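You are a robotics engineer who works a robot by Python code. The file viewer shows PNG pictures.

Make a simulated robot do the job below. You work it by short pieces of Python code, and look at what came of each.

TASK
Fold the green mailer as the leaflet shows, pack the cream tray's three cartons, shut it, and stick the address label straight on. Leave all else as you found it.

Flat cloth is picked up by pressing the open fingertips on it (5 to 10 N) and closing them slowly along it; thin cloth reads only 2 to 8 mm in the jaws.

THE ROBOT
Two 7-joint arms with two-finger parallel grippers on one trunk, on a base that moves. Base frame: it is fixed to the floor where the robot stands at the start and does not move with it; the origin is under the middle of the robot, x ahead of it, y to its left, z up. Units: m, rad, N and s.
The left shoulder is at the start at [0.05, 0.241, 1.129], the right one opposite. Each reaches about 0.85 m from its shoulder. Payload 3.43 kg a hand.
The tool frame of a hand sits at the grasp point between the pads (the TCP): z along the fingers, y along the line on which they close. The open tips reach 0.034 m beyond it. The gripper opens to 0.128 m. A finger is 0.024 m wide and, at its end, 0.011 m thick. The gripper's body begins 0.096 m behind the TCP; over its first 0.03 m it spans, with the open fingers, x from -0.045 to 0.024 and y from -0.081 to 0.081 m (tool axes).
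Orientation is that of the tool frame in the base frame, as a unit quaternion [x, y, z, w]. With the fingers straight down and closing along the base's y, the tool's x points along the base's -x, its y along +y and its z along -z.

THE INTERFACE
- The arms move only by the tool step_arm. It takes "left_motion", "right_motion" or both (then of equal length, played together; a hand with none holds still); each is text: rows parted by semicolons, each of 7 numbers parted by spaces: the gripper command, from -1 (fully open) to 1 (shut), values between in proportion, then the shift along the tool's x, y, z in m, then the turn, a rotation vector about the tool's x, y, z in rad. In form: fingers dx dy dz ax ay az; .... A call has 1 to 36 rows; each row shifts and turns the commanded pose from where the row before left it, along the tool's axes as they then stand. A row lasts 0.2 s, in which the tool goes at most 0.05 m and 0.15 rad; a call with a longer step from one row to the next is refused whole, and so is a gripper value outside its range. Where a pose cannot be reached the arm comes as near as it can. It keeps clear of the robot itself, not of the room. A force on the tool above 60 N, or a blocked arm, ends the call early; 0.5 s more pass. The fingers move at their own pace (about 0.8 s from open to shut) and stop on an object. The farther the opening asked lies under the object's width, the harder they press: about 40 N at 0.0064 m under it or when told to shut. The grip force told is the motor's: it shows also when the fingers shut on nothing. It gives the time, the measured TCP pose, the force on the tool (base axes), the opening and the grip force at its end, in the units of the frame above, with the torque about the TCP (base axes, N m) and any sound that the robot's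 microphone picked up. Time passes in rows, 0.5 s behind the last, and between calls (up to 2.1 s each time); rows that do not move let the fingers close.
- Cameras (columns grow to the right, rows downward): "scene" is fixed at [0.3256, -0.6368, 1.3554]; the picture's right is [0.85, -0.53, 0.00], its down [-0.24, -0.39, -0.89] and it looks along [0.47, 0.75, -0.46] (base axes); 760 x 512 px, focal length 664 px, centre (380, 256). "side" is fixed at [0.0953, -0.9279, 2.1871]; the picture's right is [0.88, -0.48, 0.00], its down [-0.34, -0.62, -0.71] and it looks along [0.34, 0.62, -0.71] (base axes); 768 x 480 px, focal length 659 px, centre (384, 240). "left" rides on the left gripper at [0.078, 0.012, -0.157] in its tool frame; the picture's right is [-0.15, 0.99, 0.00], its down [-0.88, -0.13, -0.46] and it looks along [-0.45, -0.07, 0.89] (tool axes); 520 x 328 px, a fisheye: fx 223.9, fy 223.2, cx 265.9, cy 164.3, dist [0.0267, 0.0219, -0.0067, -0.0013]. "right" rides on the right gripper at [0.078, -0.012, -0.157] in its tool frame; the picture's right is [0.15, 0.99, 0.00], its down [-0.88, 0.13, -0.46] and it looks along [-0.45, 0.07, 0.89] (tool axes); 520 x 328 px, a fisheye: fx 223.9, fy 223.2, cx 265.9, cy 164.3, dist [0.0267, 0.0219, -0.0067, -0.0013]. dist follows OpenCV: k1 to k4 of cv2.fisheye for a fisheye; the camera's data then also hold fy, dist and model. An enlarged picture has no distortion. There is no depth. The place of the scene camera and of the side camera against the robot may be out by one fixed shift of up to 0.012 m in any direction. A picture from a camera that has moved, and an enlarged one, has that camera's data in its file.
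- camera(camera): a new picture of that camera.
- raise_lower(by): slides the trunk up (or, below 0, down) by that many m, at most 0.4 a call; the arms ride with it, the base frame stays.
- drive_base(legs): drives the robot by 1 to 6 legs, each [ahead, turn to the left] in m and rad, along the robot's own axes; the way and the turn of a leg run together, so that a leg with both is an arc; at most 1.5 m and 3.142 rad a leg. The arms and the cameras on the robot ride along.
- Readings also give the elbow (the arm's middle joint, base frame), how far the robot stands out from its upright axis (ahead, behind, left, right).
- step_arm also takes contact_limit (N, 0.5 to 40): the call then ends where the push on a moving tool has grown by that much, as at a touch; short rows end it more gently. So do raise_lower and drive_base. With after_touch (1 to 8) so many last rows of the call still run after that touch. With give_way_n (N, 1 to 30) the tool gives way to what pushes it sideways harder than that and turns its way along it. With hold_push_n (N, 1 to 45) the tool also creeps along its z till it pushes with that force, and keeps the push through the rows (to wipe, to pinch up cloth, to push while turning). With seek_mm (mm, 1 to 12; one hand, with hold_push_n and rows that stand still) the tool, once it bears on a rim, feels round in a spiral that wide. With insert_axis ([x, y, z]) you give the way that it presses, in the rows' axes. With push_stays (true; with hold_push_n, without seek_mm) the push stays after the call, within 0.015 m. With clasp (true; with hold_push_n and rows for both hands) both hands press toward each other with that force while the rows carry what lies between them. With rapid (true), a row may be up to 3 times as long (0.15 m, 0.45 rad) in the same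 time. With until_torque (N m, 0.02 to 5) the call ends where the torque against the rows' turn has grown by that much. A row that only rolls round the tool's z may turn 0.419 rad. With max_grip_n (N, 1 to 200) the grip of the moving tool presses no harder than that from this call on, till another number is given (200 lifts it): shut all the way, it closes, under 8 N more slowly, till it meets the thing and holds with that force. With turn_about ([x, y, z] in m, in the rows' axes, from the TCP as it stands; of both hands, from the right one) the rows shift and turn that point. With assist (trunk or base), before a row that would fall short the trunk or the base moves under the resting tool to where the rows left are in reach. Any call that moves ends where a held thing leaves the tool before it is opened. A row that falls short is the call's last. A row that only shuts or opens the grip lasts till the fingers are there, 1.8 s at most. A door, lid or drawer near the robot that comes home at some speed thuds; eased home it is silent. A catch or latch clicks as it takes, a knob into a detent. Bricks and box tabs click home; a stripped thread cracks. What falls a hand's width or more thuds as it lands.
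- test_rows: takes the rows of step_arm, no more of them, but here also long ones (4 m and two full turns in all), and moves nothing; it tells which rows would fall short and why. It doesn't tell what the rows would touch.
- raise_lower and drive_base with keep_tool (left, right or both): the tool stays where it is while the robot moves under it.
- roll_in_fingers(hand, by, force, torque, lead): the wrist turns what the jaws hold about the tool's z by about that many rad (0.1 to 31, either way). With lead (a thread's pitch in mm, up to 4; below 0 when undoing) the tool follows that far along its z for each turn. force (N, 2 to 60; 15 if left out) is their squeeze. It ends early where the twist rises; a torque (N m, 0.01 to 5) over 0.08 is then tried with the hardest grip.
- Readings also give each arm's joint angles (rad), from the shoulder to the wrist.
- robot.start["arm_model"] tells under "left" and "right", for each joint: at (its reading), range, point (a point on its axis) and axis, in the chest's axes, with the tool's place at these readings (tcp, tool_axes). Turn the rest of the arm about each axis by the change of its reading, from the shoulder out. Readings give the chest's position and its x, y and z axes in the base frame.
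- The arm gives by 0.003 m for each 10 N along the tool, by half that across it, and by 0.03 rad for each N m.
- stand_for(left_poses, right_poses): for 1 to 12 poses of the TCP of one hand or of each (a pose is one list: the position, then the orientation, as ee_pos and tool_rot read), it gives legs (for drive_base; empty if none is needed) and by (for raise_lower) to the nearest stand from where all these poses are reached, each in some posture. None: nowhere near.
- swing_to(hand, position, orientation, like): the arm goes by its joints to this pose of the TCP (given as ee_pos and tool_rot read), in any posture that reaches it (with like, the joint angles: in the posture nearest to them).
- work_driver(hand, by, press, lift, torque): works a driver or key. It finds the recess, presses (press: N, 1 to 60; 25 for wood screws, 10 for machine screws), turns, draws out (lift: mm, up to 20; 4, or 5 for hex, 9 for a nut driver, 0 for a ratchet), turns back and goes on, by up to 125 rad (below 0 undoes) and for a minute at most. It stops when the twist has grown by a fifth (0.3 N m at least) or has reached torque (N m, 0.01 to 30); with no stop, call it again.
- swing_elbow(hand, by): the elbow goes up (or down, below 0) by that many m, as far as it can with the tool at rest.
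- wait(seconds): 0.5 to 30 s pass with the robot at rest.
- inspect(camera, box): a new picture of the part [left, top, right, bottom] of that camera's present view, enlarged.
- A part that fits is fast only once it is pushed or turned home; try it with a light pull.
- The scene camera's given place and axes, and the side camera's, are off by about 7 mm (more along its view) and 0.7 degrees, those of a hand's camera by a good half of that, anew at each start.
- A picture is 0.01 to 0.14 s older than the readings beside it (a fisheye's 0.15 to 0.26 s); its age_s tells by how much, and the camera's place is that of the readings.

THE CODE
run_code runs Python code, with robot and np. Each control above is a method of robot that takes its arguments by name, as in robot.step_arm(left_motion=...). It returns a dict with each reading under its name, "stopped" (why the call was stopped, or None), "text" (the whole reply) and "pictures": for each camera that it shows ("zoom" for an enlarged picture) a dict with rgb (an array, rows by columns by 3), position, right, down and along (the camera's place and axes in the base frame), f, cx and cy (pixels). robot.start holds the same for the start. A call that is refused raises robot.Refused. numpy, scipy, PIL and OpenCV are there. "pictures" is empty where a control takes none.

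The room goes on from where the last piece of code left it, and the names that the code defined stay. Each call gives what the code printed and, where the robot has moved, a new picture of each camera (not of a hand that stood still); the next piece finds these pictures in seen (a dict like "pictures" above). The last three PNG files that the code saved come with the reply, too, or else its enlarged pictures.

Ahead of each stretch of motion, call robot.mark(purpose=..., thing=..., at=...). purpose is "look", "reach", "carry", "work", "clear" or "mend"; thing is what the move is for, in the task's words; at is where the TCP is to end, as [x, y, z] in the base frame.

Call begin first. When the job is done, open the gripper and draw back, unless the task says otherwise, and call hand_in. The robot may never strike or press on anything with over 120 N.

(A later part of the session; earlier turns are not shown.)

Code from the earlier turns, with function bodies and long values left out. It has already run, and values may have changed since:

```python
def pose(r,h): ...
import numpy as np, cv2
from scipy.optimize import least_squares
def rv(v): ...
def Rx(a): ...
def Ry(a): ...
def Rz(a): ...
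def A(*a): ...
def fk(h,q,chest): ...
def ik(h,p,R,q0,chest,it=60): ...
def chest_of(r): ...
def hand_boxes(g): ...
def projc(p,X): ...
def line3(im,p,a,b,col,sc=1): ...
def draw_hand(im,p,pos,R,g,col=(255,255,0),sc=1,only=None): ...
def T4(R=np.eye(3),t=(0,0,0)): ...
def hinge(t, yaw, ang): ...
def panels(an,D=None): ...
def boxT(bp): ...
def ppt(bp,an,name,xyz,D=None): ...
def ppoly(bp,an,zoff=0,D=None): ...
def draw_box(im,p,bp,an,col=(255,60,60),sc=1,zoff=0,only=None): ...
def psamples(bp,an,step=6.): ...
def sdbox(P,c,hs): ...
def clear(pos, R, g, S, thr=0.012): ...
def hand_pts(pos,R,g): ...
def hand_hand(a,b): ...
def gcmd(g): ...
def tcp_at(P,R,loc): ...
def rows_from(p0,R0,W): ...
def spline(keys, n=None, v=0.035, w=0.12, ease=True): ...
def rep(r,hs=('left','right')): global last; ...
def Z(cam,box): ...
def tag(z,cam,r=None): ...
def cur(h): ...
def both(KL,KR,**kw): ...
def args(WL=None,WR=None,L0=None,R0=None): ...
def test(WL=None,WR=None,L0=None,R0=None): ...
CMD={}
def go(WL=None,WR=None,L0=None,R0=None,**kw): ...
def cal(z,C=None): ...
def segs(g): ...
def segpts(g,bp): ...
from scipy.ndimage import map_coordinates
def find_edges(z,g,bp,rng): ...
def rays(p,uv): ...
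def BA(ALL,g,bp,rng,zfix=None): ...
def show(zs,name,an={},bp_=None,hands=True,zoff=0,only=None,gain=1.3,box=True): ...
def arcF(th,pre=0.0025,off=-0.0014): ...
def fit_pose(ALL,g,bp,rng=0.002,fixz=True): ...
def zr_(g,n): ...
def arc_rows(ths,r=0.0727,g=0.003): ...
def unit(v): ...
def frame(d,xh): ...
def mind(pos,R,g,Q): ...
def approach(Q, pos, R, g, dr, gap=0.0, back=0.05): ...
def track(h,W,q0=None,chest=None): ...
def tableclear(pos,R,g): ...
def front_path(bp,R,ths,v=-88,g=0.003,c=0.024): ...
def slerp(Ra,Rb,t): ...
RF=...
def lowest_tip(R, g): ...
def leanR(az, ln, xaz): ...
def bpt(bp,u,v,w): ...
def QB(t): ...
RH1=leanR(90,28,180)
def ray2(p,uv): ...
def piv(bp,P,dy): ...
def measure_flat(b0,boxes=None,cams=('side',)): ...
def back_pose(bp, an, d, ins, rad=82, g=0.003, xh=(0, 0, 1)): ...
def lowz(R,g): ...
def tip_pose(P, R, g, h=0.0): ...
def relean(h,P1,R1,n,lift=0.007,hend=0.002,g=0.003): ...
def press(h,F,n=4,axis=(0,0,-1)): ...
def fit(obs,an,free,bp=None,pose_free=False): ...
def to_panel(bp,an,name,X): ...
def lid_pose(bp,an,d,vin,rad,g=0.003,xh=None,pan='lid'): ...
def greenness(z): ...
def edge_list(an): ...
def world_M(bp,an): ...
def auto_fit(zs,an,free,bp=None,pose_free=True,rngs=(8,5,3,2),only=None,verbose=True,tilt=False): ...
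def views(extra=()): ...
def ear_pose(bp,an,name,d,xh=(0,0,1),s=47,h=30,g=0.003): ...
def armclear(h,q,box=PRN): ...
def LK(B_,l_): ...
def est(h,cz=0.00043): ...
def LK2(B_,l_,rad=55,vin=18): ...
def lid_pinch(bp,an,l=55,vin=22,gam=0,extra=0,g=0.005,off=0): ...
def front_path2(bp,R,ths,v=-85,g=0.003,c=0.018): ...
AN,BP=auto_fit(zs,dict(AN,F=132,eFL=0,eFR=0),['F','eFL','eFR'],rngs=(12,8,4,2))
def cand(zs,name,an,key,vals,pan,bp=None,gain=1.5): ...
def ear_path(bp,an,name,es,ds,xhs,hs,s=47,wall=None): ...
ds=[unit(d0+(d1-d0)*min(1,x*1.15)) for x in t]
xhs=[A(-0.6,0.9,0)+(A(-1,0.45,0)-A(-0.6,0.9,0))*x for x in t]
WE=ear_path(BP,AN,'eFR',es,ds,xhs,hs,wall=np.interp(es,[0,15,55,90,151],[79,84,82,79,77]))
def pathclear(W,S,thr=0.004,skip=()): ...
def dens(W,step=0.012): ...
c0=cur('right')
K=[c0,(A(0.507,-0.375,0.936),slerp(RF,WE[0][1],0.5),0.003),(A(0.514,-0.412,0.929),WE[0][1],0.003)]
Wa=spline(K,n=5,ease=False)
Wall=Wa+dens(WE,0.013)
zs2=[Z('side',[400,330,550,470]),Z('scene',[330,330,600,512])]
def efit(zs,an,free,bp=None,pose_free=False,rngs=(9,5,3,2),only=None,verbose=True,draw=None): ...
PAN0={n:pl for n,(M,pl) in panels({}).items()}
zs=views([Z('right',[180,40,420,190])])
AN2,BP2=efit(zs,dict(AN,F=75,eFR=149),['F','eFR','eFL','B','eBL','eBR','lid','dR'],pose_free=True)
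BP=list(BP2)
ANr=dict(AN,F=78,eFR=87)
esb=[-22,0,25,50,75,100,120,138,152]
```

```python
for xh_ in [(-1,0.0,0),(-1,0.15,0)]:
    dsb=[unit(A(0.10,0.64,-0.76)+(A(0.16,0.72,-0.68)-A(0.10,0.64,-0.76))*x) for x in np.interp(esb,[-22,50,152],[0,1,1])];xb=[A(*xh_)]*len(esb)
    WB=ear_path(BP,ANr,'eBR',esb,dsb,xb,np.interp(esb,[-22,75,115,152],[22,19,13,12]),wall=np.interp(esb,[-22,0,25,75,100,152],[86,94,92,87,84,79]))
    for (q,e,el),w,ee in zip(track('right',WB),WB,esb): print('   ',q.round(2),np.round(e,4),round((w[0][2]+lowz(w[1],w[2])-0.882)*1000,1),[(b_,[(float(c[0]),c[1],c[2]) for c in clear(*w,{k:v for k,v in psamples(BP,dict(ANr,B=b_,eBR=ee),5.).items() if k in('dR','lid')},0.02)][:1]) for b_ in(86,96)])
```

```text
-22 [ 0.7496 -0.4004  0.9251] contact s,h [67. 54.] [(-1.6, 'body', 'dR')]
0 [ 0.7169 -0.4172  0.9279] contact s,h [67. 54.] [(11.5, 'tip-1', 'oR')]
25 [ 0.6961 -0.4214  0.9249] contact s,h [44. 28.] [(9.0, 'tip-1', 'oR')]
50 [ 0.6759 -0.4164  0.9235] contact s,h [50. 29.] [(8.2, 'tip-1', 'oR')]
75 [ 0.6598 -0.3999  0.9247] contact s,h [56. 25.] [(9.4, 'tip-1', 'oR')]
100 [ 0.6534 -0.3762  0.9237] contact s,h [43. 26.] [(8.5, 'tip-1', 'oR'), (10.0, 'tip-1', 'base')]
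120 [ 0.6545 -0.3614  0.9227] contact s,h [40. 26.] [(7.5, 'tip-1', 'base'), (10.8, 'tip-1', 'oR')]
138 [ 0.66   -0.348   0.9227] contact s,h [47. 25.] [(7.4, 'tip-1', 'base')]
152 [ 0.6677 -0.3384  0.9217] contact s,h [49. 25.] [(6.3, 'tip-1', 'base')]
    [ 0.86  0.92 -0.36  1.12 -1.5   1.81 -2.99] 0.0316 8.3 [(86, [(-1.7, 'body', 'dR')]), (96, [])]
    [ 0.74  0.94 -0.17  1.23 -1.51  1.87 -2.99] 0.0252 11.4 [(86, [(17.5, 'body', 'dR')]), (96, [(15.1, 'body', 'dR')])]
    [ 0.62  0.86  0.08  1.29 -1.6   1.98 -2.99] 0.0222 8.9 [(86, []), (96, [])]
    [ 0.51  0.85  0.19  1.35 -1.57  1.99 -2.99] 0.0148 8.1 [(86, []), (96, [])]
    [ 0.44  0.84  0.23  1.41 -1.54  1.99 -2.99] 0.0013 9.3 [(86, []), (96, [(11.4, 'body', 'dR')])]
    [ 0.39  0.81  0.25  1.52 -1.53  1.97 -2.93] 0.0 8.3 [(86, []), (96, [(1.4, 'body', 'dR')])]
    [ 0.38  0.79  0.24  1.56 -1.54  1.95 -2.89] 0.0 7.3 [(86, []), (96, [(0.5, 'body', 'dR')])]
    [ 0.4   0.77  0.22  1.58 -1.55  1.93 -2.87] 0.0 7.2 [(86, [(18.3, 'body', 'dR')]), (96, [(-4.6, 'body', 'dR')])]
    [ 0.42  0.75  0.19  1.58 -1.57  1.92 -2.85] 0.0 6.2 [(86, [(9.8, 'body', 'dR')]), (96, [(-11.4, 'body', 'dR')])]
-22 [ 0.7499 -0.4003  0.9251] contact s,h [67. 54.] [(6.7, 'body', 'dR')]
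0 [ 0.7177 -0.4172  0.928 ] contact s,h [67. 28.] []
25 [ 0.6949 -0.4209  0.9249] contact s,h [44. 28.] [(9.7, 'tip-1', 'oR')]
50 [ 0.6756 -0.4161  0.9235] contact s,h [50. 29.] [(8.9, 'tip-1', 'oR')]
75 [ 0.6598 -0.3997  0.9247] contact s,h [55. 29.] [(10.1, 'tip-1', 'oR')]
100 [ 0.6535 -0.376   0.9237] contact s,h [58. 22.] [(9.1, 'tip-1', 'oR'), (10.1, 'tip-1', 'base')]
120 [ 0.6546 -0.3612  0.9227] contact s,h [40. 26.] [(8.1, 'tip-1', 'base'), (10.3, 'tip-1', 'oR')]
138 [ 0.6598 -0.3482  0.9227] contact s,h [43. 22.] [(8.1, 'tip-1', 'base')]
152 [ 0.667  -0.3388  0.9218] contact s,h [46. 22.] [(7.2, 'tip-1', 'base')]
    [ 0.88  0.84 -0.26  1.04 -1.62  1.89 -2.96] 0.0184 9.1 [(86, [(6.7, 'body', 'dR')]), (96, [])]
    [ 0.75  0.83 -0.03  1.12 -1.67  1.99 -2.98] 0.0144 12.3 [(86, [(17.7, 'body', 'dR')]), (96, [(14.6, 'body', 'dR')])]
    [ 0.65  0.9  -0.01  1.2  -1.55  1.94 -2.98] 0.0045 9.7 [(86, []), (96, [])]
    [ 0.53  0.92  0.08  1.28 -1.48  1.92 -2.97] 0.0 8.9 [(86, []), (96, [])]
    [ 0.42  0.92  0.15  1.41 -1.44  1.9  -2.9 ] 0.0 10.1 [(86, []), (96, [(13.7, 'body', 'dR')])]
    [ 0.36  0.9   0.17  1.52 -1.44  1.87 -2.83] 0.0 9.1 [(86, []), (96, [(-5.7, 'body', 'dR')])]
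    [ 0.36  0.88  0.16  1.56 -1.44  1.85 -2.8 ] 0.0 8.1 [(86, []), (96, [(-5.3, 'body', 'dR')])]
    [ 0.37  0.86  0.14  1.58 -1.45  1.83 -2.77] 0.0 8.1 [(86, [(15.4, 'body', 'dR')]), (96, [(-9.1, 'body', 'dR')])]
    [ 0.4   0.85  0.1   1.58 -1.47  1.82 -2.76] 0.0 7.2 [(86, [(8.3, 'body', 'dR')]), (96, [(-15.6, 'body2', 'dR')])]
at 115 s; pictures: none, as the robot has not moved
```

```python
tt=np.interp(esb,[-22,75,152],[0,1,1])
dsb=[unit(A(0.08,0.62,-0.78)+(A(0.18,0.72,-0.67)-A(0.08,0.62,-0.78))*x) for x in tt];xb=[A(-1,0.42-0.25*x,0) for x in tt]
WB=ear_path(BP,ANr,'eBR',esb,dsb,xb,np.interp(esb,[-22,75,115,152],[22,19,13,12.5]),wall=np.interp(esb,[-22,0,25,75,100,152],[86,94,92,87,84,79]))
for (q,e,el),w,ee in zip(track('right',WB),WB,esb): print('   ',q.round(2),np.round(e,4),round((w[0][2]+lowz(w[1],w[2])-0.882)*1000,1),[(b_,[(float(c[0]),c[1],c[2]) for c in clear(*w,{k:v for k,v in psamples(BP,dict(ANr,B=b_,eBR=ee),5.).items() if k in('dR','lid')},0.02)][:1]) for b_ in(86,92)])
# last push on the front ear, back along its arc, round the back ear
Wx=ear_path(BP,dict(AN,F=72),'eFR',[153],[ds[-1]],[xhs[-1]],[11],wall=[71.5])
print(Wx[0][0]-CMD['right'][0])
pex=CMD['right'][0]+A(-0.0055,0.0025,0)
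Wback=[(pex,WE[-1][1],0.003)]*3
R_e=WE[-1][1];Rb0=WB[0][1]
K=[(pex,R_e,0.003),(A(0.603,-0.355,0.929),R_e,0.003),(A(0.612,-0.392,0.932),R_e,0.003),(A(0.655,-0.437,0.934),slerp(R_e,Rb0,0.6),0.003),(A(0.725,-0.442,0.932),Rb0,0.003),(A(0.757,-0.425,0.929),Rb0,0.003),(WB[0][0]+A(0.010,0.0,0.001),Rb0,0.003)]
Wb=spline(K,v=0.028,ease=True);print(len(Wb))
print(pathclear(Wb[4:],psamples(BP,ANr,4.),0.008))
t_=test(WR=Wback+Wb,R0=CMD['right'])
```

```text
-22 [ 0.7516 -0.3991  0.9257] contact s,h [67. 47.] []
0 [ 0.7195 -0.4164  0.9288] contact s,h [67. 32.] []
25 [ 0.6945 -0.4198  0.9256] contact s,h [40. 28.] [(9.7, 'tip-1', 'oR')]
50 [ 0.6758 -0.4154  0.9243] contact s,h [46. 29.] [(9.5, 'tip-1', 'oR')]
75 [ 0.6591 -0.3999  0.9244] contact s,h [55. 29.] [(10.0, 'tip-1', 'oR')]
100 [ 0.6527 -0.3762  0.9235] contact s,h [58. 22.] [(9.0, 'tip-1', 'oR'), (9.9, 'tip-1', 'base')]
120 [ 0.654  -0.3611  0.9225] contact s,h [40. 26.] [(8.0, 'tip-1', 'base'), (10.3, 'tip-1', 'oR')]
138 [ 0.6591 -0.3483  0.9227] contact s,h [44. 25.] [(8.3, 'tip-1', 'base')]
152 [ 0.6664 -0.3389  0.9221] contact s,h [47. 25.] [(7.6, 'tip-1', 'base')]
    [ 1.37  1.03 -1.3   0.95 -1.04  1.6  -2.92] 0.0 8.0 [(86, [(17.6, 'body2', 'dR')]), (92, [])]
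    [ 1.32  1.16 -1.27  1.08 -0.98  1.57 -2.97] 0.0001 11.8 [(86, [(11.7, 'body', 'dR')]), (92, [(12.8, 'body', 'dR')])]
    [ 0.98  1.22 -0.84  1.2  -1.06  1.6  -2.98] 0.0002 9.7 [(86, []), (92, [])]
    [ 0.64  1.21 -0.43  1.3  -1.12  1.63 -2.98] 0.0001 9.5 [(86, []), (92, [])]
    [ 0.4   1.22 -0.19  1.43 -1.1   1.58 -2.98] 0.0 9.9 [(86, []), (92, [(18.4, 'body', 'dR')])]
    [ 0.32  1.24 -0.17  1.53 -1.08  1.51 -2.93] 0.0 9.0 [(86, []), (92, [(7.3, 'body', 'dR')])]
    [ 0.32  1.23 -0.18  1.58 -1.09  1.48 -2.89] 0.0 8.0 [(86, []), (92, [(7.4, 'body', 'dR')])]
    [ 0.36  1.21 -0.2   1.6  -1.12  1.47 -2.86] 0.0 8.2 [(86, [(17.7, 'body', 'dR')]), (92, [(3.4, 'body', 'dR')])]
    [ 0.41  1.17 -0.24  1.6  -1.15  1.47 -2.83] 0.0 7.6 [(86, [(10.6, 'body', 'dR')]), (92, [(-2.7, 'body', 'dR')])]
153 [ 0.5879 -0.3383  0.9275] contact s,h [ 34. -12.] [(9.4, 'tip-1', 'base')]
[-0.00192895  0.00094432  0.00059099]
12
[(4, [(-1.5, 'tip+1', 'eBR')])]
TEST: every row is in reach
at 115 s; pictures: scene, side
```

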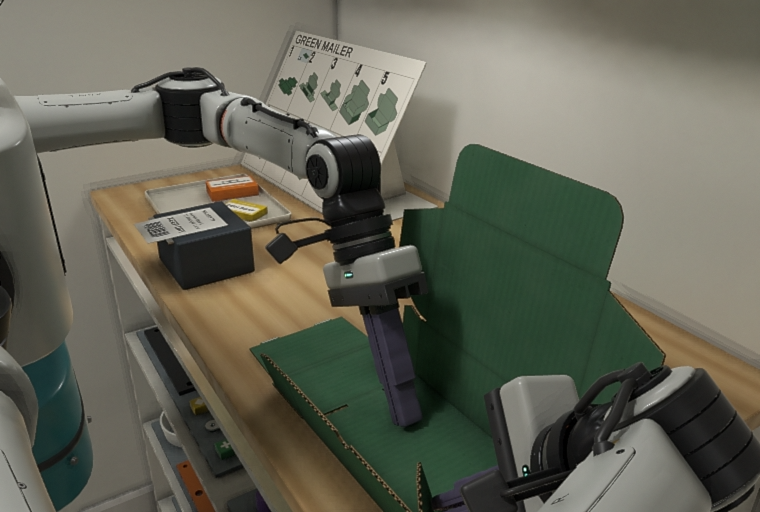

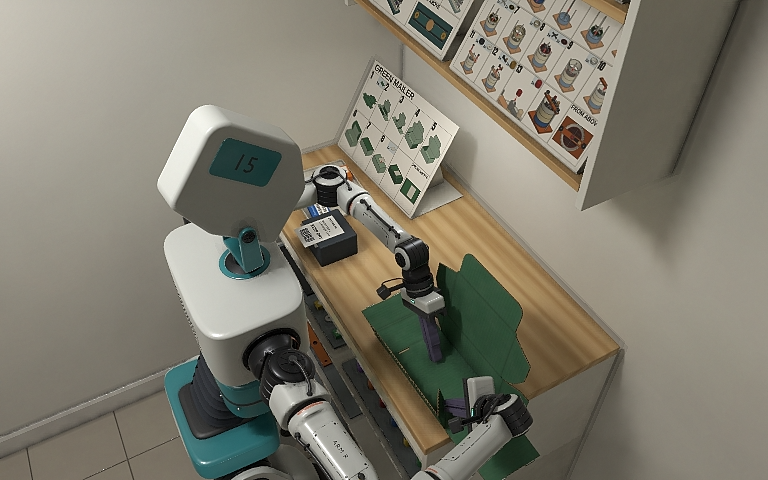

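```python
K=[(pex,R_e,0.003),(A(0.602,-0.352,0.929),R_e,0.003),(A(0.613,-0.388,0.932),R_e,0.003),(A(0.645,-0.432,0.934),slerp(R_e,Rb0,0.5),0.003)]
Wb=spline(K,n=8,ease=True)
robot.mark(purpose='work',thing='front right ear of the green mailer',at=Wb[-1][0].tolist())
r=go(WR=Wback+Wb,R0=CMD['right'])
zs=views([Z('right',[180,20,420,190])])
AN2,BP2=efit(zs,dict(AN,F=77,eFR=90),['F','eFR','eFL','B','eBL','eBR','lid','dR'],pose_free=True,rngs=(14,9,5,3,2))
show([zs[1],zs[-1]],'a.png',an=AN2,bp_=BP2)
```

```text
t 117.8 stopped: None
  left pos [ 0.6377 -0.18    0.9153] z [-0.003 -0.471 -0.882] x [-1.    -0.001  0.004] F [1.8, 1.9, 24.6] M [-0.07, -0.07, 0.01] gap 0.0021 gf 0.0 q [ 1.55  0.02 -1.58  1.46  1.63 -1.08  1.42]
  right pos [ 0.646  -0.432   0.9318] z [ 0.012  0.636 -0.772] x [-0.957  0.231  0.176] F [-0.2, 0.5, -0.2] M [0.01, 0.05, 0.0] gap 0.0019 gf 0.0 q [ 1.28  1.37 -1.27  1.31 -0.94  1.61 -2.9 ]
  > right joints allow a turn about the tool's z of: [5.934, 0.0]
  > stops so far: 1
  chest [0.2191, 0.0008, 1.1333] [0.2216, 0.0049, 0.003]
  err right [ 1.   0.  -2.2] [0.34 0.23 0.09]
{'F': 70.7, 'eFR': 79.0, 'eFL': 1.1, 'B': 85.2, 'eBL': -22.7, 'eBR': -22.7, 'lid': -3.1, 'dR': 7.1} [ 0.6277 -0.2405  0.8805  2.146 ] {'eBL': (46, 0.3), 'eBR': (33, 0.4), 'tuck': (72, 0.3), 'dL': (41, 0.5), 'dR': (46, 0.2), 'oL': (17, 0.5), 'iL': (78, 0.3), 'eFR': (23, 0.3), 'oR': (24, 0.4), 'iR': (10, 0.4), 'F': (43, 0.7), 'eFL': (17, 0.2)}
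at 118 s; pictures: scene, right, side, a.png
```

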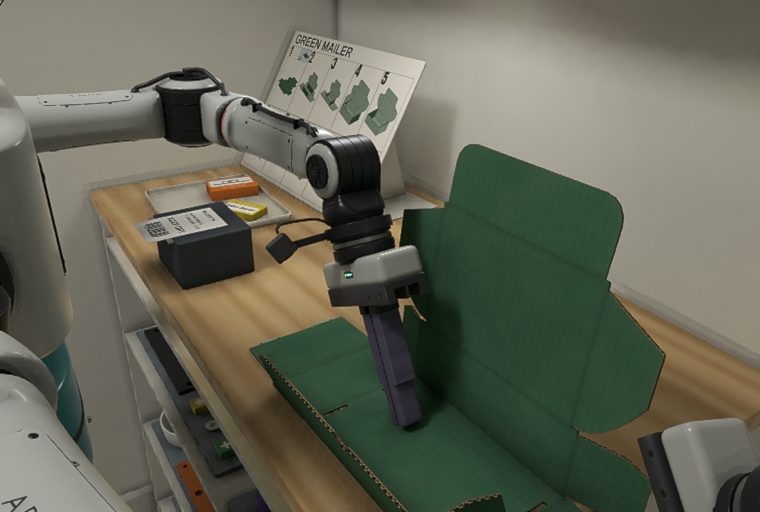

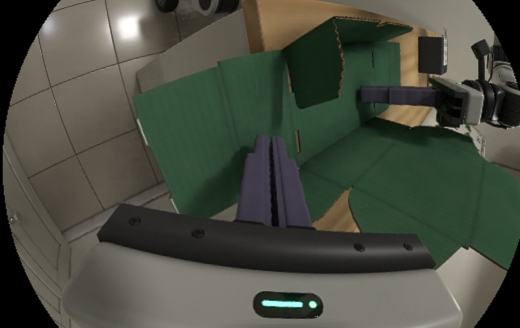

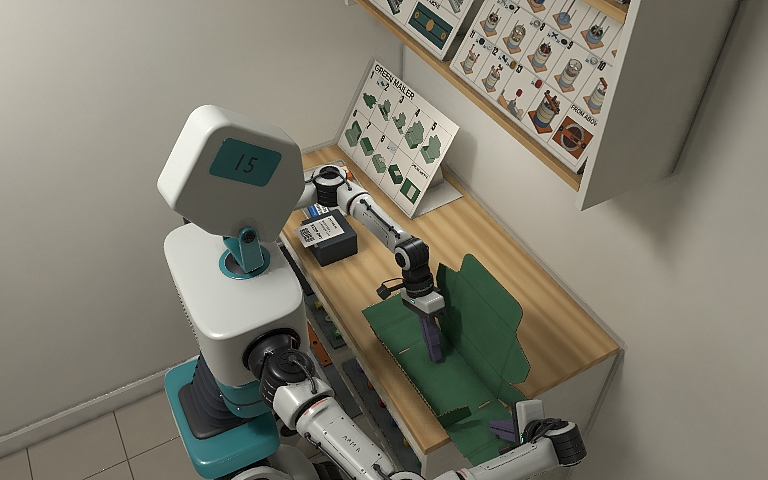

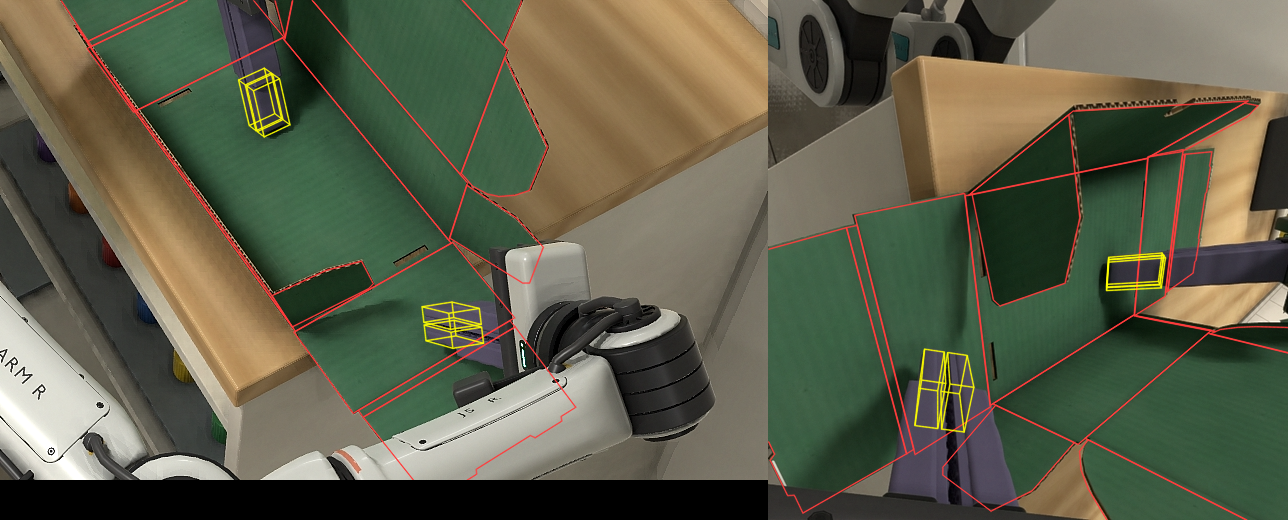

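```python
AN.update(F=70.7,eFR=79,B=85.2,eBR=-22.7);BP=list(BP2)
esb=[-22,0,25,50,75,100,120,138,152,162]
tt=np.interp(esb,[-22,100,162],[0,1,1])
dsb=[unit(A(0.06,0.62,-0.78)+(A(0.17,0.70,-0.69)-A(0.06,0.62,-0.78))*x) for x in tt];xb=[A(-1,0.45-0.2*x,0) for x in tt]
wl=np.interp(esb,[-22,0,25,75,100,152,162],[85,92,91,87,85,78,77])
WB=ear_path(BP,AN,'eBR',esb,dsb,xb,np.interp(esb,[-22,75,115,162],[22,19,13,14]),wall=wl)
for (q,e,el),w,ee in zip(track('right',WB),WB,esb): print('   ',q.round(2),np.round(e,4),round((w[0][2]+lowz(w[1],w[2])-0.882)*1000,1),hand_hand(w,cur('left')))
c0=cur('right');Rb0=WB[0][1]
K=[c0,(A(0.69,-0.452,0.931),slerp(c0[1],Rb0,0.5),0.003),(A(0.735,-0.452,0.930),Rb0,0.003),(A(0.762,-0.430,0.928),Rb0,0.003),(WB[0][0]+A(0.008,-0.002,0.0),Rb0,0.003)]
Wb=spline(K,n=9,ease=False)
print(pathclear(Wb,psamples(BP,AN,4.),0.009))
Wall=Wb+dens(WB,0.014);print(len(Wall))
t_=test(WR=Wall)
```

```text
-22 [ 0.7519 -0.3991  0.9249] contact s,h [67. 47.] []
0 [ 0.7208 -0.4161  0.9285] contact s,h [67. 34.] []
25 [ 0.6949 -0.419   0.9264] contact s,h [41. 29.] [(9.6, 'tip-1', 'oR')]
50 [ 0.6765 -0.4145  0.9256] contact s,h [46. 29.] [(9.5, 'tip-1', 'oR')]
75 [ 0.6598 -0.3994  0.9258] contact s,h [52. 29.] [(10.5, 'tip-1', 'oR')]
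100 [ 0.6521 -0.376   0.9234] contact s,h [58. 22.] [(8.8, 'tip-1', 'oR'), (10.0, 'tip-1', 'base')]
120 [ 0.6538 -0.3603  0.9232] contact s,h [40. 22.] [(8.7, 'tip-1', 'base'), (9.9, 'tip-1', 'oR')]
138 [ 0.659  -0.3479  0.9246] contact s,h [44. 25.] [(10.1, 'tip-1', 'base')]
152 [ 0.6663 -0.3385  0.9247] contact s,h [46. 25.] [(10.2, 'tip-1', 'base')]
162 [ 0.6733 -0.3326  0.9239] contact s,h [50. 25.] [(9.3, 'tip-1', 'base')]
    [ 1.36  1.   -1.27  0.91 -1.06  1.63 -2.9 ] 0.0001 6.9 (186, 'tip-1')
    [ 1.32  1.14 -1.24  1.05 -1.01  1.61 -2.93] 0.0001 11.0 (188, 'tip-1')
    [ 1.25  1.25 -1.23  1.19 -0.95  1.55 -2.96] 0.0 9.5 (183, 'tip-1')
    [ 1.12  1.33 -1.11  1.3  -0.93  1.5  -2.98] 0.0001 9.4 (175, 'tip-1')
    [ 0.95  1.4  -0.97  1.43 -0.9   1.43 -2.98] 0.0001 10.5 (159, 'tip-1')
    [ 0.82  1.44 -0.88  1.55 -0.87  1.34 -2.98] 0.0001 8.8 (135, 'tip-1')
    [ 0.82  1.43 -0.88  1.59 -0.88  1.3  -2.94] 0.0 8.6 (120, 'tip-1')
    [ 0.84  1.4  -0.88  1.61 -0.9   1.29 -2.9 ] 0.0 10.0 (108, 'tip-1')
    [ 0.85  1.37 -0.88  1.61 -0.93  1.29 -2.87] 0.0 10.1 (99, 'tip-1')
    [ 0.87  1.34 -0.88  1.6  -0.95  1.29 -2.85] 0.0002 9.3 (94, 'tip-1')
[(5, [(6.6, 'tip+1', 'eBR')]), (8, [(7.7, 'tip-1', 'eBR'), (7.9, 'fin-1', 'eBR')])]
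26
TEST: every row is in reach
at 118 s; pictures: scene, side
```

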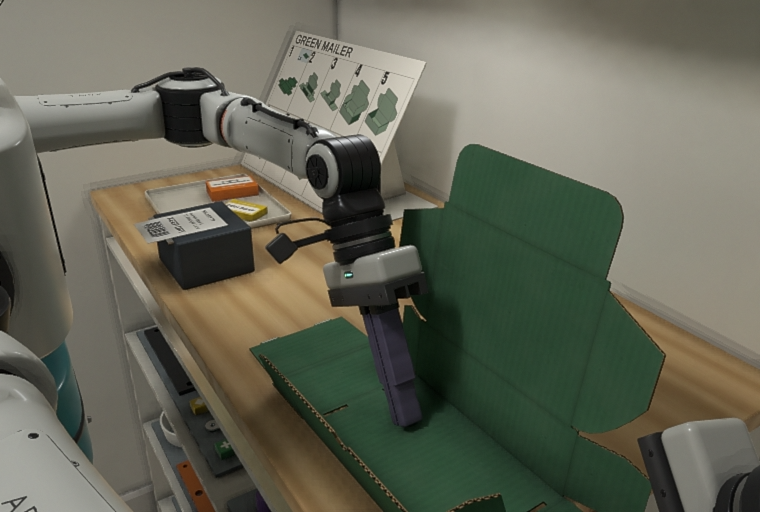

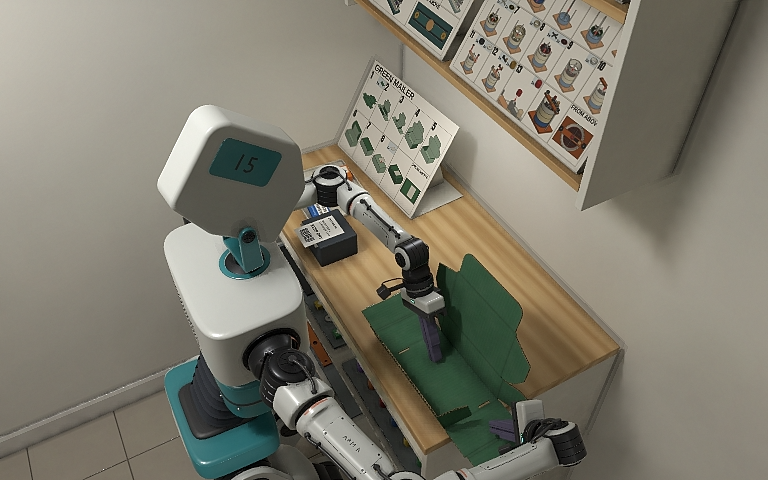

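```python
robot.mark(purpose='work',thing='back right ear of the green mailer',at=Wall[-1][0].tolist())
r=go(WR=Wall+[Wall[-1]]*3)
zs=views([Z('right',[180,20,420,190])])
AN2,BP2=efit(zs,dict(AN,B=78,eBR=160),['F','eFR','eFL','B','eBL','eBR','lid','dR'],pose_free=True,rngs=(14,9,5,3,2))
show([zs[1],zs[-1]],'a.png',an=AN2,bp_=BP2)
```

```text
t 123.8 stopped: None
  left pos [ 0.6376 -0.1801  0.9153] z [-0.003 -0.471 -0.882] x [-1.    -0.001  0.004] F [2.1, 2.8, 24.9] M [-0.05, -0.1, 0.01] gap 0.0021 gf 0.0 q [ 1.55  0.02 -1.58  1.46  1.63 -1.08  1.42]
  right pos [ 0.6733 -0.332   0.9231] z [ 0.146  0.703 -0.696] x [-0.979  0.206  0.003] F [-0.9, 0.3, 0.4] M [0.05, -0.03, 0.01] gap 0.0019 gf 0.0 q [ 0.64  1.27 -0.56  1.6  -1.06  1.37 -2.79]
  > right joints allow a turn about the tool's z of: [5.76, -0.175]
  > stops so far: 1
  chest [0.2178, -0.0002, 1.132] [0.2216, 0.0049, 0.003]
  err right [-0.   0.6 -0.8] [-0.33  0.05 -0.2 ]
{'F': 70.7, 'eFR': 79.0, 'eFL': 1.0, 'B': 81.0, 'eBL': -22.8, 'eBR': 167.4, 'lid': -2.3, 'dR': 7.6} [ 0.6282 -0.2408  0.8805  2.2512] {'eBL': (47, 0.1), 'tuck': (69, 0.3), 'dL': (42, 0.4), 'dR': (41, 0.2), 'oL': (10, 0.3), 'iL': (77, 0.3), 'eFR': (19, 0.1), 'eBR': (7, 0.3), 'oR': (8, 0.3), 'iR': (13, 0.5), 'F': (33, 0.3), 'eFL': (19, 0.2)}
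at 124 s; pictures: scene, right, side, a.png
```

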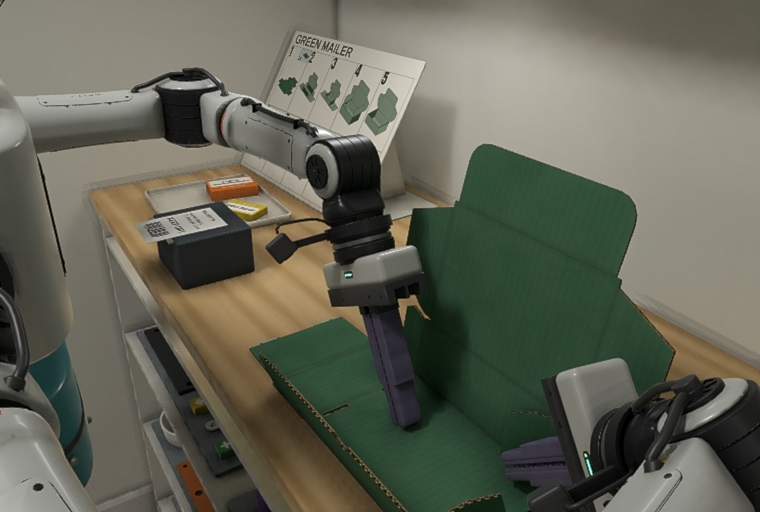

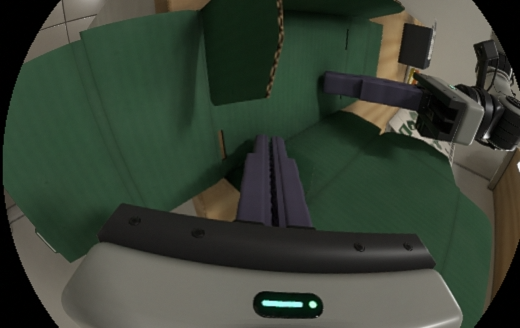

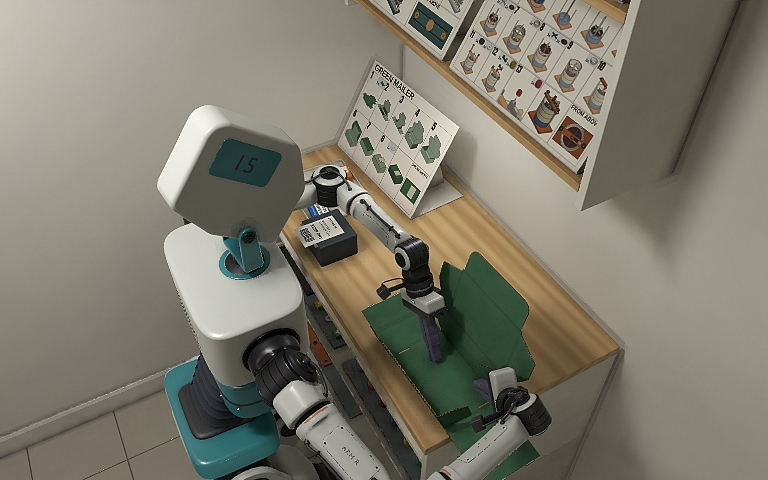

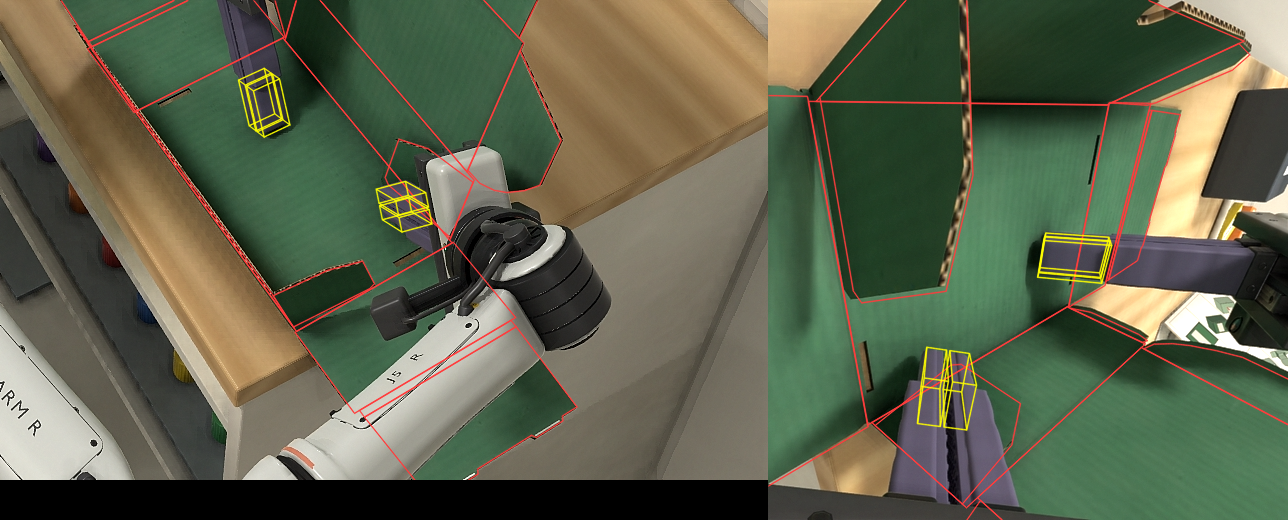

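```python
AN.update(B=81,lid=-2.3,eBR=92)
RH2=leanR(270,28,180);print(RH2.round(3))
Ph=bpt(BP,0,-28,1.5);hold=tip_pose(Ph,RH2,0.003,0.003);print(hold[0],hand_hand(hold,cur('left')))
Rb=WB[-1][1]
def tipP(u,v,w,R,g=0.003): return (tcp_at(bpt(BP,u,v,w),R,(0,0,0.034)),R,g)
def tip_uvw(w): 
    q=Rz(-BP[3])@(w[0]+w[1]@A(0,0,0.034)-A(*BP[:3]))*1000;return q.round(1)
print([tip_uvw(w) for w in WB[4:]])
K=[CMD['right'],WB[8],WB[7],WB[6],WB[5],tipP(20,-134,34,Rb),tipP(14,-136,72,slerp(Rb,RH2,0.3)),tipP(8,-112,98,slerp(Rb,RH2,0.6)),tipP(3,-65,88,RH2),tipP(0,-34,45,RH2),hold]
Wb=spline(K,v=0.024,ease=True);print(len(Wb))
for e_ in(86,98): print(pathclear(Wb,psamples(BP,dict(AN,eBR=e_),4.),0.007,skip=('base','oR')))
print([hand_hand(w,cur('left'))[0] for w in Wb]);print([tip_uvw(w).tolist() for w in Wb])
t_=test(WR=Wb,R0=CMD['right'])
```

```text
[[-1.    -0.     0.   ]
 [ 0.     0.883  0.469]
 [-0.     0.469 -0.883]]
[ 0.62878941 -0.28441394  0.92088861] (51, 'tip-1')
[array([  31.2, -136.7,   21.2]), array([  25.1, -112.4,   19.4]), array([ 27.4, -96.9,  19.2]), array([ 33. , -84.6,  20.6]), array([ 40.6, -75.5,  20.7]), array([ 47.9, -69.9,  19.9])]
15
[(0, [(-9.2, 'fin+1', 'eBR'), (-9.0, 'fin-1', 'eBR')]), (1, [(-8.7, 'fin+1', 'eBR'), (-6.1, 'tip-1', 'eBR')]), (2, [(-6.5, 'tip+1', 'eBR'), (-5.8, 'tip-1', 'eBR')]), (3, [(2.9, 'tip+1', 'eBR')])]
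[(0, [(-9.8, 'fin+1', 'eBR'), (-6.0, 'tip-1', 'eBR')]), (1, [(-7.0, 'tip-1', 'eBR'), (-6.5, 'tip+1', 'eBR')]), (2, [(-4.6, 'tip+1', 'eBR'), (2.4, 'tip-1', 'eBR')])]
[97, 109, 130, 154, 162, 171, 163, 142, 124, 107, 93, 75, 60, 52, 51]
[[42.5, -73.9, 20.6], [32.3, -85.7, 20.6], [25.8, -107.5, 19.3], [21.5, -130.1, 27.4], [17.8, -134.7, 45.7], [14.6, -135.8, 68.8], [10.9, -128.1, 88.7], [7.6, -109.6, 97.8], [5.3, -87.8, 94.5], [3.2, -66.8, 88.7], [1.6, -50.5, 76.3], [0.2, -37.5, 54.6], [-0.0, -30.9, 33.1], [-0.0, -28.3, 17.4], [0.0, -28.0, 10.4]]
TEST: every row is in reach
at 124 s; pictures: scene, side
```

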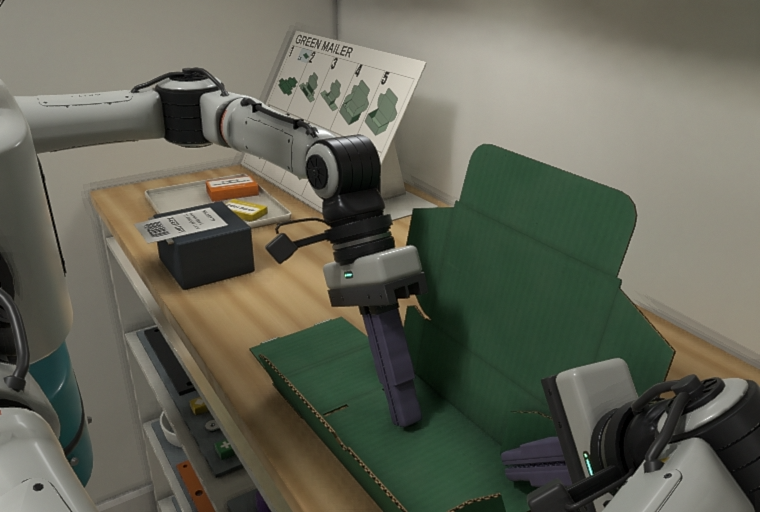

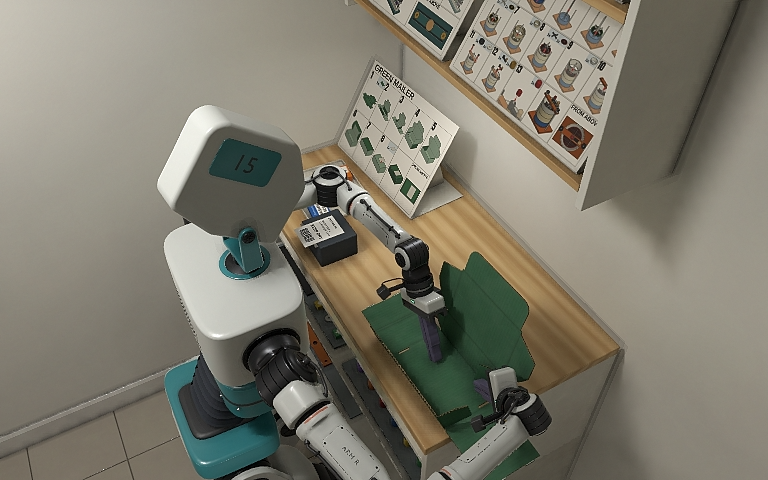

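```python
robot.mark(purpose='reach',thing='base of the green mailer (hold it down)',at=hold[0].tolist())
r=go(WR=Wb,R0=CMD['right'])
robot.mark(purpose='work',thing='base of the green mailer (hold it down)',at=(hold[0]-A(0,0,0.004)).tolist())
r=press('right',22)
zs=views([Z('right',[180,20,420,190])])
AN2,BP2=efit(zs,dict(AN,B=81,eBR=90),['F','eFR','eFL','B','eBL','eBR','lid','dR'],pose_free=True,rngs=(14,9,5,3,2))
show([zs[1],zs[0]],'a.png',an=AN2,bp_=BP2)
```

```text
t 127.2 stopped: None
  left pos [ 0.6376 -0.1801  0.9153] z [-0.003 -0.471 -0.882] x [-1.    -0.001  0.004] F [1.9, 1.9, 25.0] M [-0.05, -0.06, 0.02] gap 0.0021 gf 0.1 q [ 1.55  0.02 -1.58  1.46  1.63 -1.08  1.42]
  right pos [ 0.629  -0.2846  0.9218] z [ 0.     0.466 -0.885] x [-1.     0.002  0.   ] F [-0.6, 0.2, -1.0] M [0.03, -0.01, 0.03] gap 0.0019 gf 0.0 q [ 0.77  1.18 -0.6   1.88 -1.36  1.58 -2.55]
  > right joints allow a turn about the tool's z of: [5.585, -0.349]
  > stops so far: 1
  chest [0.2179, -0.0002, 1.132] [0.2216, 0.0049, 0.003]
  err right [ 0.2 -0.2  0.9] [-0.23  0.03 -0.11]
t 128.3 stopped: None
  left pos [ 0.6375 -0.18    0.9152] z [ 0.    -0.471 -0.882] x [-1.  0. -0.] F [2.3, 1.4, 26.1] M [-0.06, -0.11, -0.01] gap 0.0021 gf 0.0 q [ 1.55  0.02 -1.58  1.45  1.63 -1.08  1.42]
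  right pos [ 0.6273 -0.2855  0.9156] z [ 0.01   0.471 -0.882] x [-1.     0.002 -0.01 ] F [-3.3, -0.9, 19.6] M [0.04, 0.13, 0.04] gap 0.0012 gf 0.1 q [ 0.75  1.19 -0.6   1.88 -1.37  1.56 -2.57]
  > right joints allow a turn about the tool's z of: [5.585, -0.349]
  > stops so far: 1
  chest [0.2172, 0.0011, 1.1331] [0.2216, 0.0049, 0.003]
{'F': 70.7, 'eFR': 79.6, 'eFL': 1.0, 'B': 78.5, 'eBL': -22.5, 'eBR': 84.7, 'lid': -2.0, 'dR': 7.3} [ 0.6278 -0.2407  0.8805  2.1787] {'eBL': (64, 0.3), 'tuck': (69, 0.4), 'dL': (42, 0.6), 'dR': (37, 0.1), 'oL': (11, 0.4), 'iL': (87, 0.3), 'eFR': (6, 0.4), 'oR': (8, 0.2), 'iR': (21, 0.2), 'F': (43, 0.5), 'eFL': (18, 0.2)}
at 128 s; pictures: scene, right, side, a.png
```

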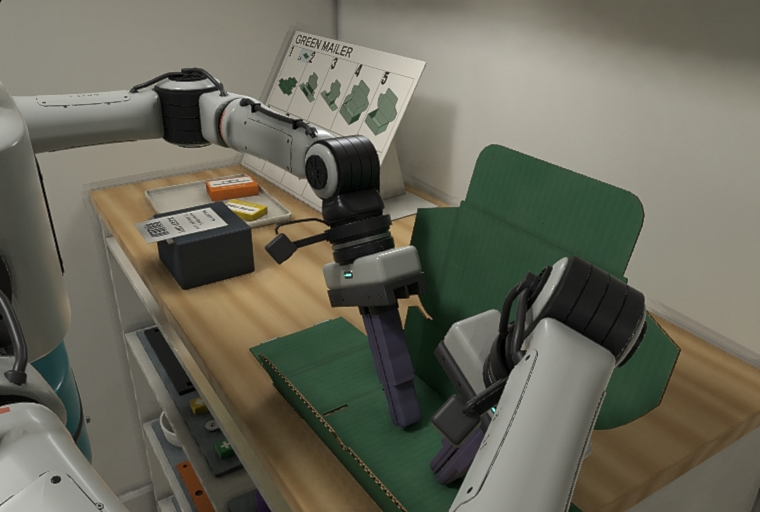

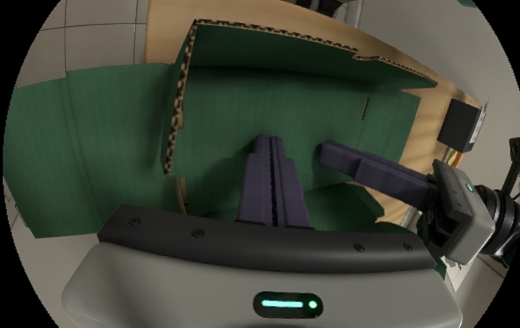

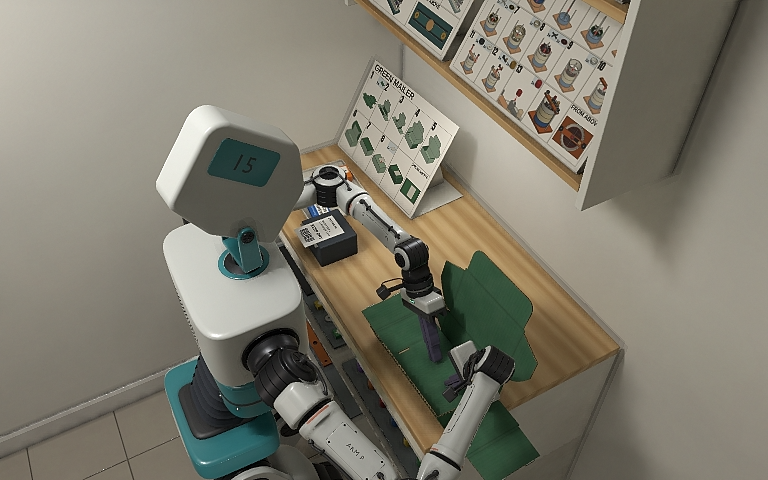

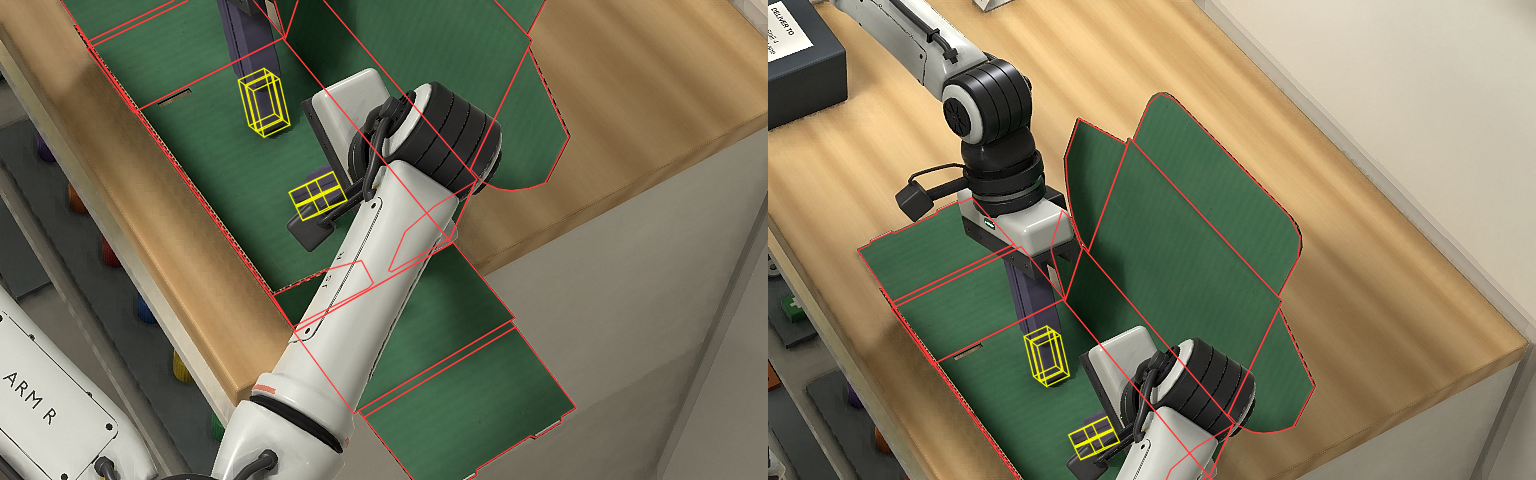

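```python
AN.update(B=78.5,lid=-2.0,eBR=87,eFR=79.3);BP=list(BP2)
esb=[-22,0,25,50,75,100,120,138,152,166]
tt=np.interp(esb,[-22,100,166],[0,1,1])
dsb=[unit(A(-0.08,-0.66,-0.75)+(A(0.15,-0.70,-0.70)-A(-0.08,-0.66,-0.75))*x) for x in tt];xb=[A(-1,-0.25,0) for x in tt]
wl=np.interp(esb,[-22,0,25,75,100,152,166],[79,88,88,86,85,81,80])
WB=ear_path(BP,AN,'eBL',esb,dsb,xb,np.interp(esb,[-22,75,115,166],[26,24,19,12.5]),wall=wl)
e0=est('left');print(e0[0],CMD['left'][0],cur('left')[0])
Rb0=WB[0][1];pl=cur('left')[0]
K=[e0,(pl+A(0,0.0,0.010),RH1,0.003),tipP(25,95,30,slerp(RH1,Rb0,0.4)),tipP(55,165,30,slerp(RH1,Rb0,0.85)),tipP(100,196,28,Rb0),tipP(128,178,27,Rb0),(WB[0][0]+A(0.008,0.002,0),Rb0,0.003)]
Wb=spline(K,v=0.032,ease=True);print(len(Wb),tip_uvw(WB[0]))
print(pathclear(Wb,psamples(BP,AN,4.),0.008))
Wall=Wb+dens(WB,0.015);print(len(Wall))
for (q,e,el),w in list(zip(track('left',Wall),Wall))[::3]: print('   ',q.round(2),np.round(e,4),round((w[0][2]+lowz(w[1],w[2])-0.882)*1000,1),hand_hand(w,cur('right')),round(armclear('left',q),3))
t_=test(WL=Wall,L0=e0)
```

```text
-22 [ 0.7415 -0.0696  0.9235] contact s,h [ 67. -54.] [(8.6, 'body', 'dL')]
0 [ 0.71   -0.0574  0.9307] contact s,h [ 55. -21.] []
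25 [ 0.6864 -0.0562  0.9307] contact s,h [ 44. -33.] []
50 [ 0.6662 -0.0633  0.931 ] contact s,h [ 47. -33.] []
75 [ 0.6499 -0.0799  0.9316] contact s,h [ 52. -33.] []
100 [ 0.6431 -0.1038  0.9293] contact s,h [ 58. -30.] []
120 [ 0.6456 -0.1192  0.9278] contact s,h [ 40. -27.] []
138 [ 0.6506 -0.1309  0.926 ] contact s,h [ 43. -27.] [(11.1, 'tip+1', 'base')]
152 [ 0.6582 -0.14    0.9239] contact s,h [ 46. -24.] [(9.0, 'tip+1', 'base')]
166 [ 0.6679 -0.1471  0.921 ] contact s,h [ 50. -24.] [(6.2, 'tip+1', 'base')]
[ 0.63681  -0.18042   0.903977] [ 0.63687672 -0.17829314  0.92088861] [ 0.6375 -0.18    0.9152]
11 [117.4 144.2  17.6]
[(0, [(-0.3, 'tip+1', 'base'), (5.6, 'tip-1', 'base')]), (4, [(7.2, 'body', 'dL')]), (10, [(7.1, 'tip+1', 'eBL'), (7.7, 'fin+1', 'eBL')])]
28
    [ 1.55  0.01 -1.58  1.45  1.63 -1.08  1.42] 0.0 -1.1 (51, 'tip+1') 0.102
    [ 1.51  0.29 -1.5   1.61  1.72 -1.05  1.37] 0.0 20.7 (122, 'tip+1') 0.091
    [ 1.42  0.5  -1.42  1.58  1.86 -1.07  1.15] 0.0 17.7 (202, 'tip+1') 0.071
    [ 1.41  0.34 -1.4   1.26  1.91 -1.12  1.  ] 0.0 10.1 (198, 'tip+1') 0.063
    [ 1.41  0.36 -1.42  1.37  1.87 -1.06  1.09] 0.0 8.5 (180, 'tip+1') 0.062
    [ 1.41  0.47 -1.45  1.61  1.78 -0.96  1.25] 0.0 13.8 (177, 'tip+1') 0.068
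    [ 1.43  0.53 -1.51  1.82  1.61 -0.85  1.47] 0.0 14.8 (164, 'tip+1') 0.072
    [ 1.45  0.48 -1.56  1.91  1.37 -0.79  1.74] 0.0 15.2 (134, 'tip+1') 0.072
    [ 1.45  0.39 -1.57  1.88  1.28 -0.78  1.83] 0.0001 12.9 (106, 'tip+1') 0.069
    [ 1.44  0.29 -1.57  1.73  1.32 -0.77  1.77] 0.0 6.1 (82, 'tip+1') 0.065
TEST: every row is in reach
at 128 s; pictures: scene, side
```

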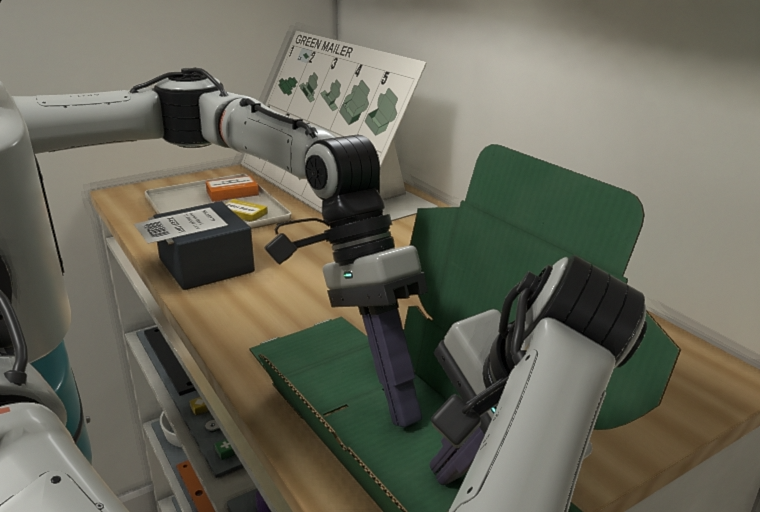

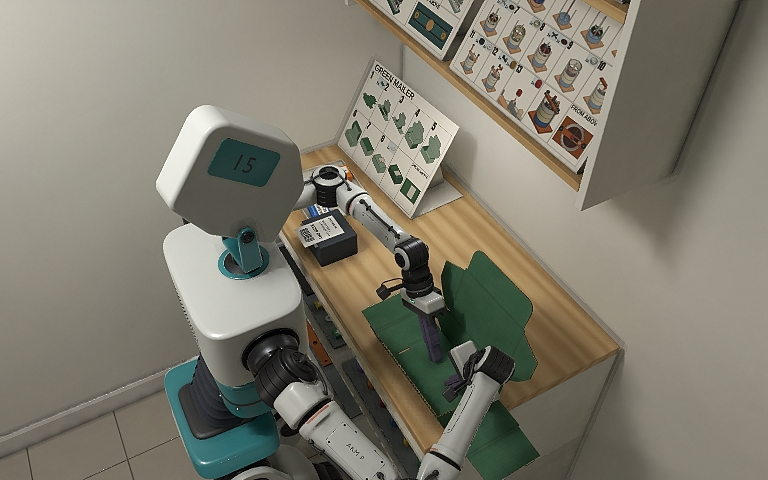

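```python
K=[(pl+A(0,0.0,0.004),RH1,0.003),tipP(18,62,24,slerp(RH1,Rb0,0.15)),tipP(28,110,34,slerp(RH1,Rb0,0.55)),tipP(58,172,34,slerp(RH1,Rb0,0.95)),tipP(102,198,32,Rb0),tipP(130,178,29,Rb0),(WB[0][0]+A(0.010,0.004,0.006),Rb0,0.003)]
Wb=[K[0]]+spline(K,v=0.032,ease=True);print(pathclear(Wb,psamples(BP,AN,4.),0.008))
robot.mark(purpose='reach',thing='back left ear of the green mailer',at=Wb[-1][0].tolist())
r=go(WL=Wb,L0=e0)
print(r['text'])
```

```text
[(0, [(1.5, 'tip+1', 'base'), (8.0, 'tip-1', 'base')])]
t 131.6 stopped: None
  left pos [ 0.7507 -0.0638  0.9274] z [-0.064 -0.649 -0.758] x [-0.974 -0.125  0.19 ] F [0.0, -0.4, -0.2] M [0.01, 0.0, -0.04] gap 0.0032 gf 0.1 q [ 1.42  0.31 -1.4   1.24  1.91 -1.13  1.01]
  right pos [ 0.6275 -0.2858  0.9152] z [ 0.004  0.473 -0.881] x [-1.     0.001 -0.004] F [-3.7, -0.9, 22.3] M [0.12, 0.18, 0.04] gap 0.0007 gf 0.1 q [ 0.75  1.19 -0.6   1.88 -1.36  1.56 -2.57]
  > left joints allow a turn about the tool's z of: [4.014, -2.094]
  > stops so far: 1
  chest [0.2174, -0.0, 1.1308] [0.2216, 0.0049, 0.003]
  err left [-0.8  1.8 -2.1] [ 0.91  0.53 -0.22]
time_s: 131.6
left_ee_pos: [0.7507, -0.0638, 0.9274]
left_tool_rot: [-0.092, 0.933, -0.341, -0.068]
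left_force: [0.0, -0.4, -0.2]
left_wrist_torque: [0.01, 0.0, -0.04]
left_finger_gap: 0.0032
left_grasp_force: 0.1
left_joint angles: [1.419, 0.307, -1.403, 1.239, 1.909, -1.133, 1.014]
left_elbow: [0.5695, 0.3178, 1.0865]
right_ee_pos: [0.6275, -0.2858, 0.9152]
right_tool_rot: [0.0, 0.97, 0.244, 0.002]
right_force: [-3.7, -0.9, 22.3]
right_still pressing with: 22
right_wrist_torque: [0.12, 0.18, 0.04]
right_finger_gap: 0.0007
right_grasp_force: 0.1
right_joint angles: [0.752, 1.19, -0.6, 1.88, -1.36, 1.564, -2.569]
right_elbow: [0.364, -0.5237, 1.0473]
left joints allow a turn about the tool's z of: [4.014, -2.094]
trunk travel left (down, up): [-0.304, 0.097]
robot x, y, heading: [0.2216, 0.0049, 0.003]
stands out: [0.596, 0.28, 0.385, 0.594]
chest position: [0.2174, -0.0, 1.1308]
chest axes: [[1.0, -0.003, 0.0019], [0.003, 1.0, -0.0009], [-0.0019, 0.0009, 1.0]]
stops so far: 1
at 132 s; pictures: scene, left, side
```

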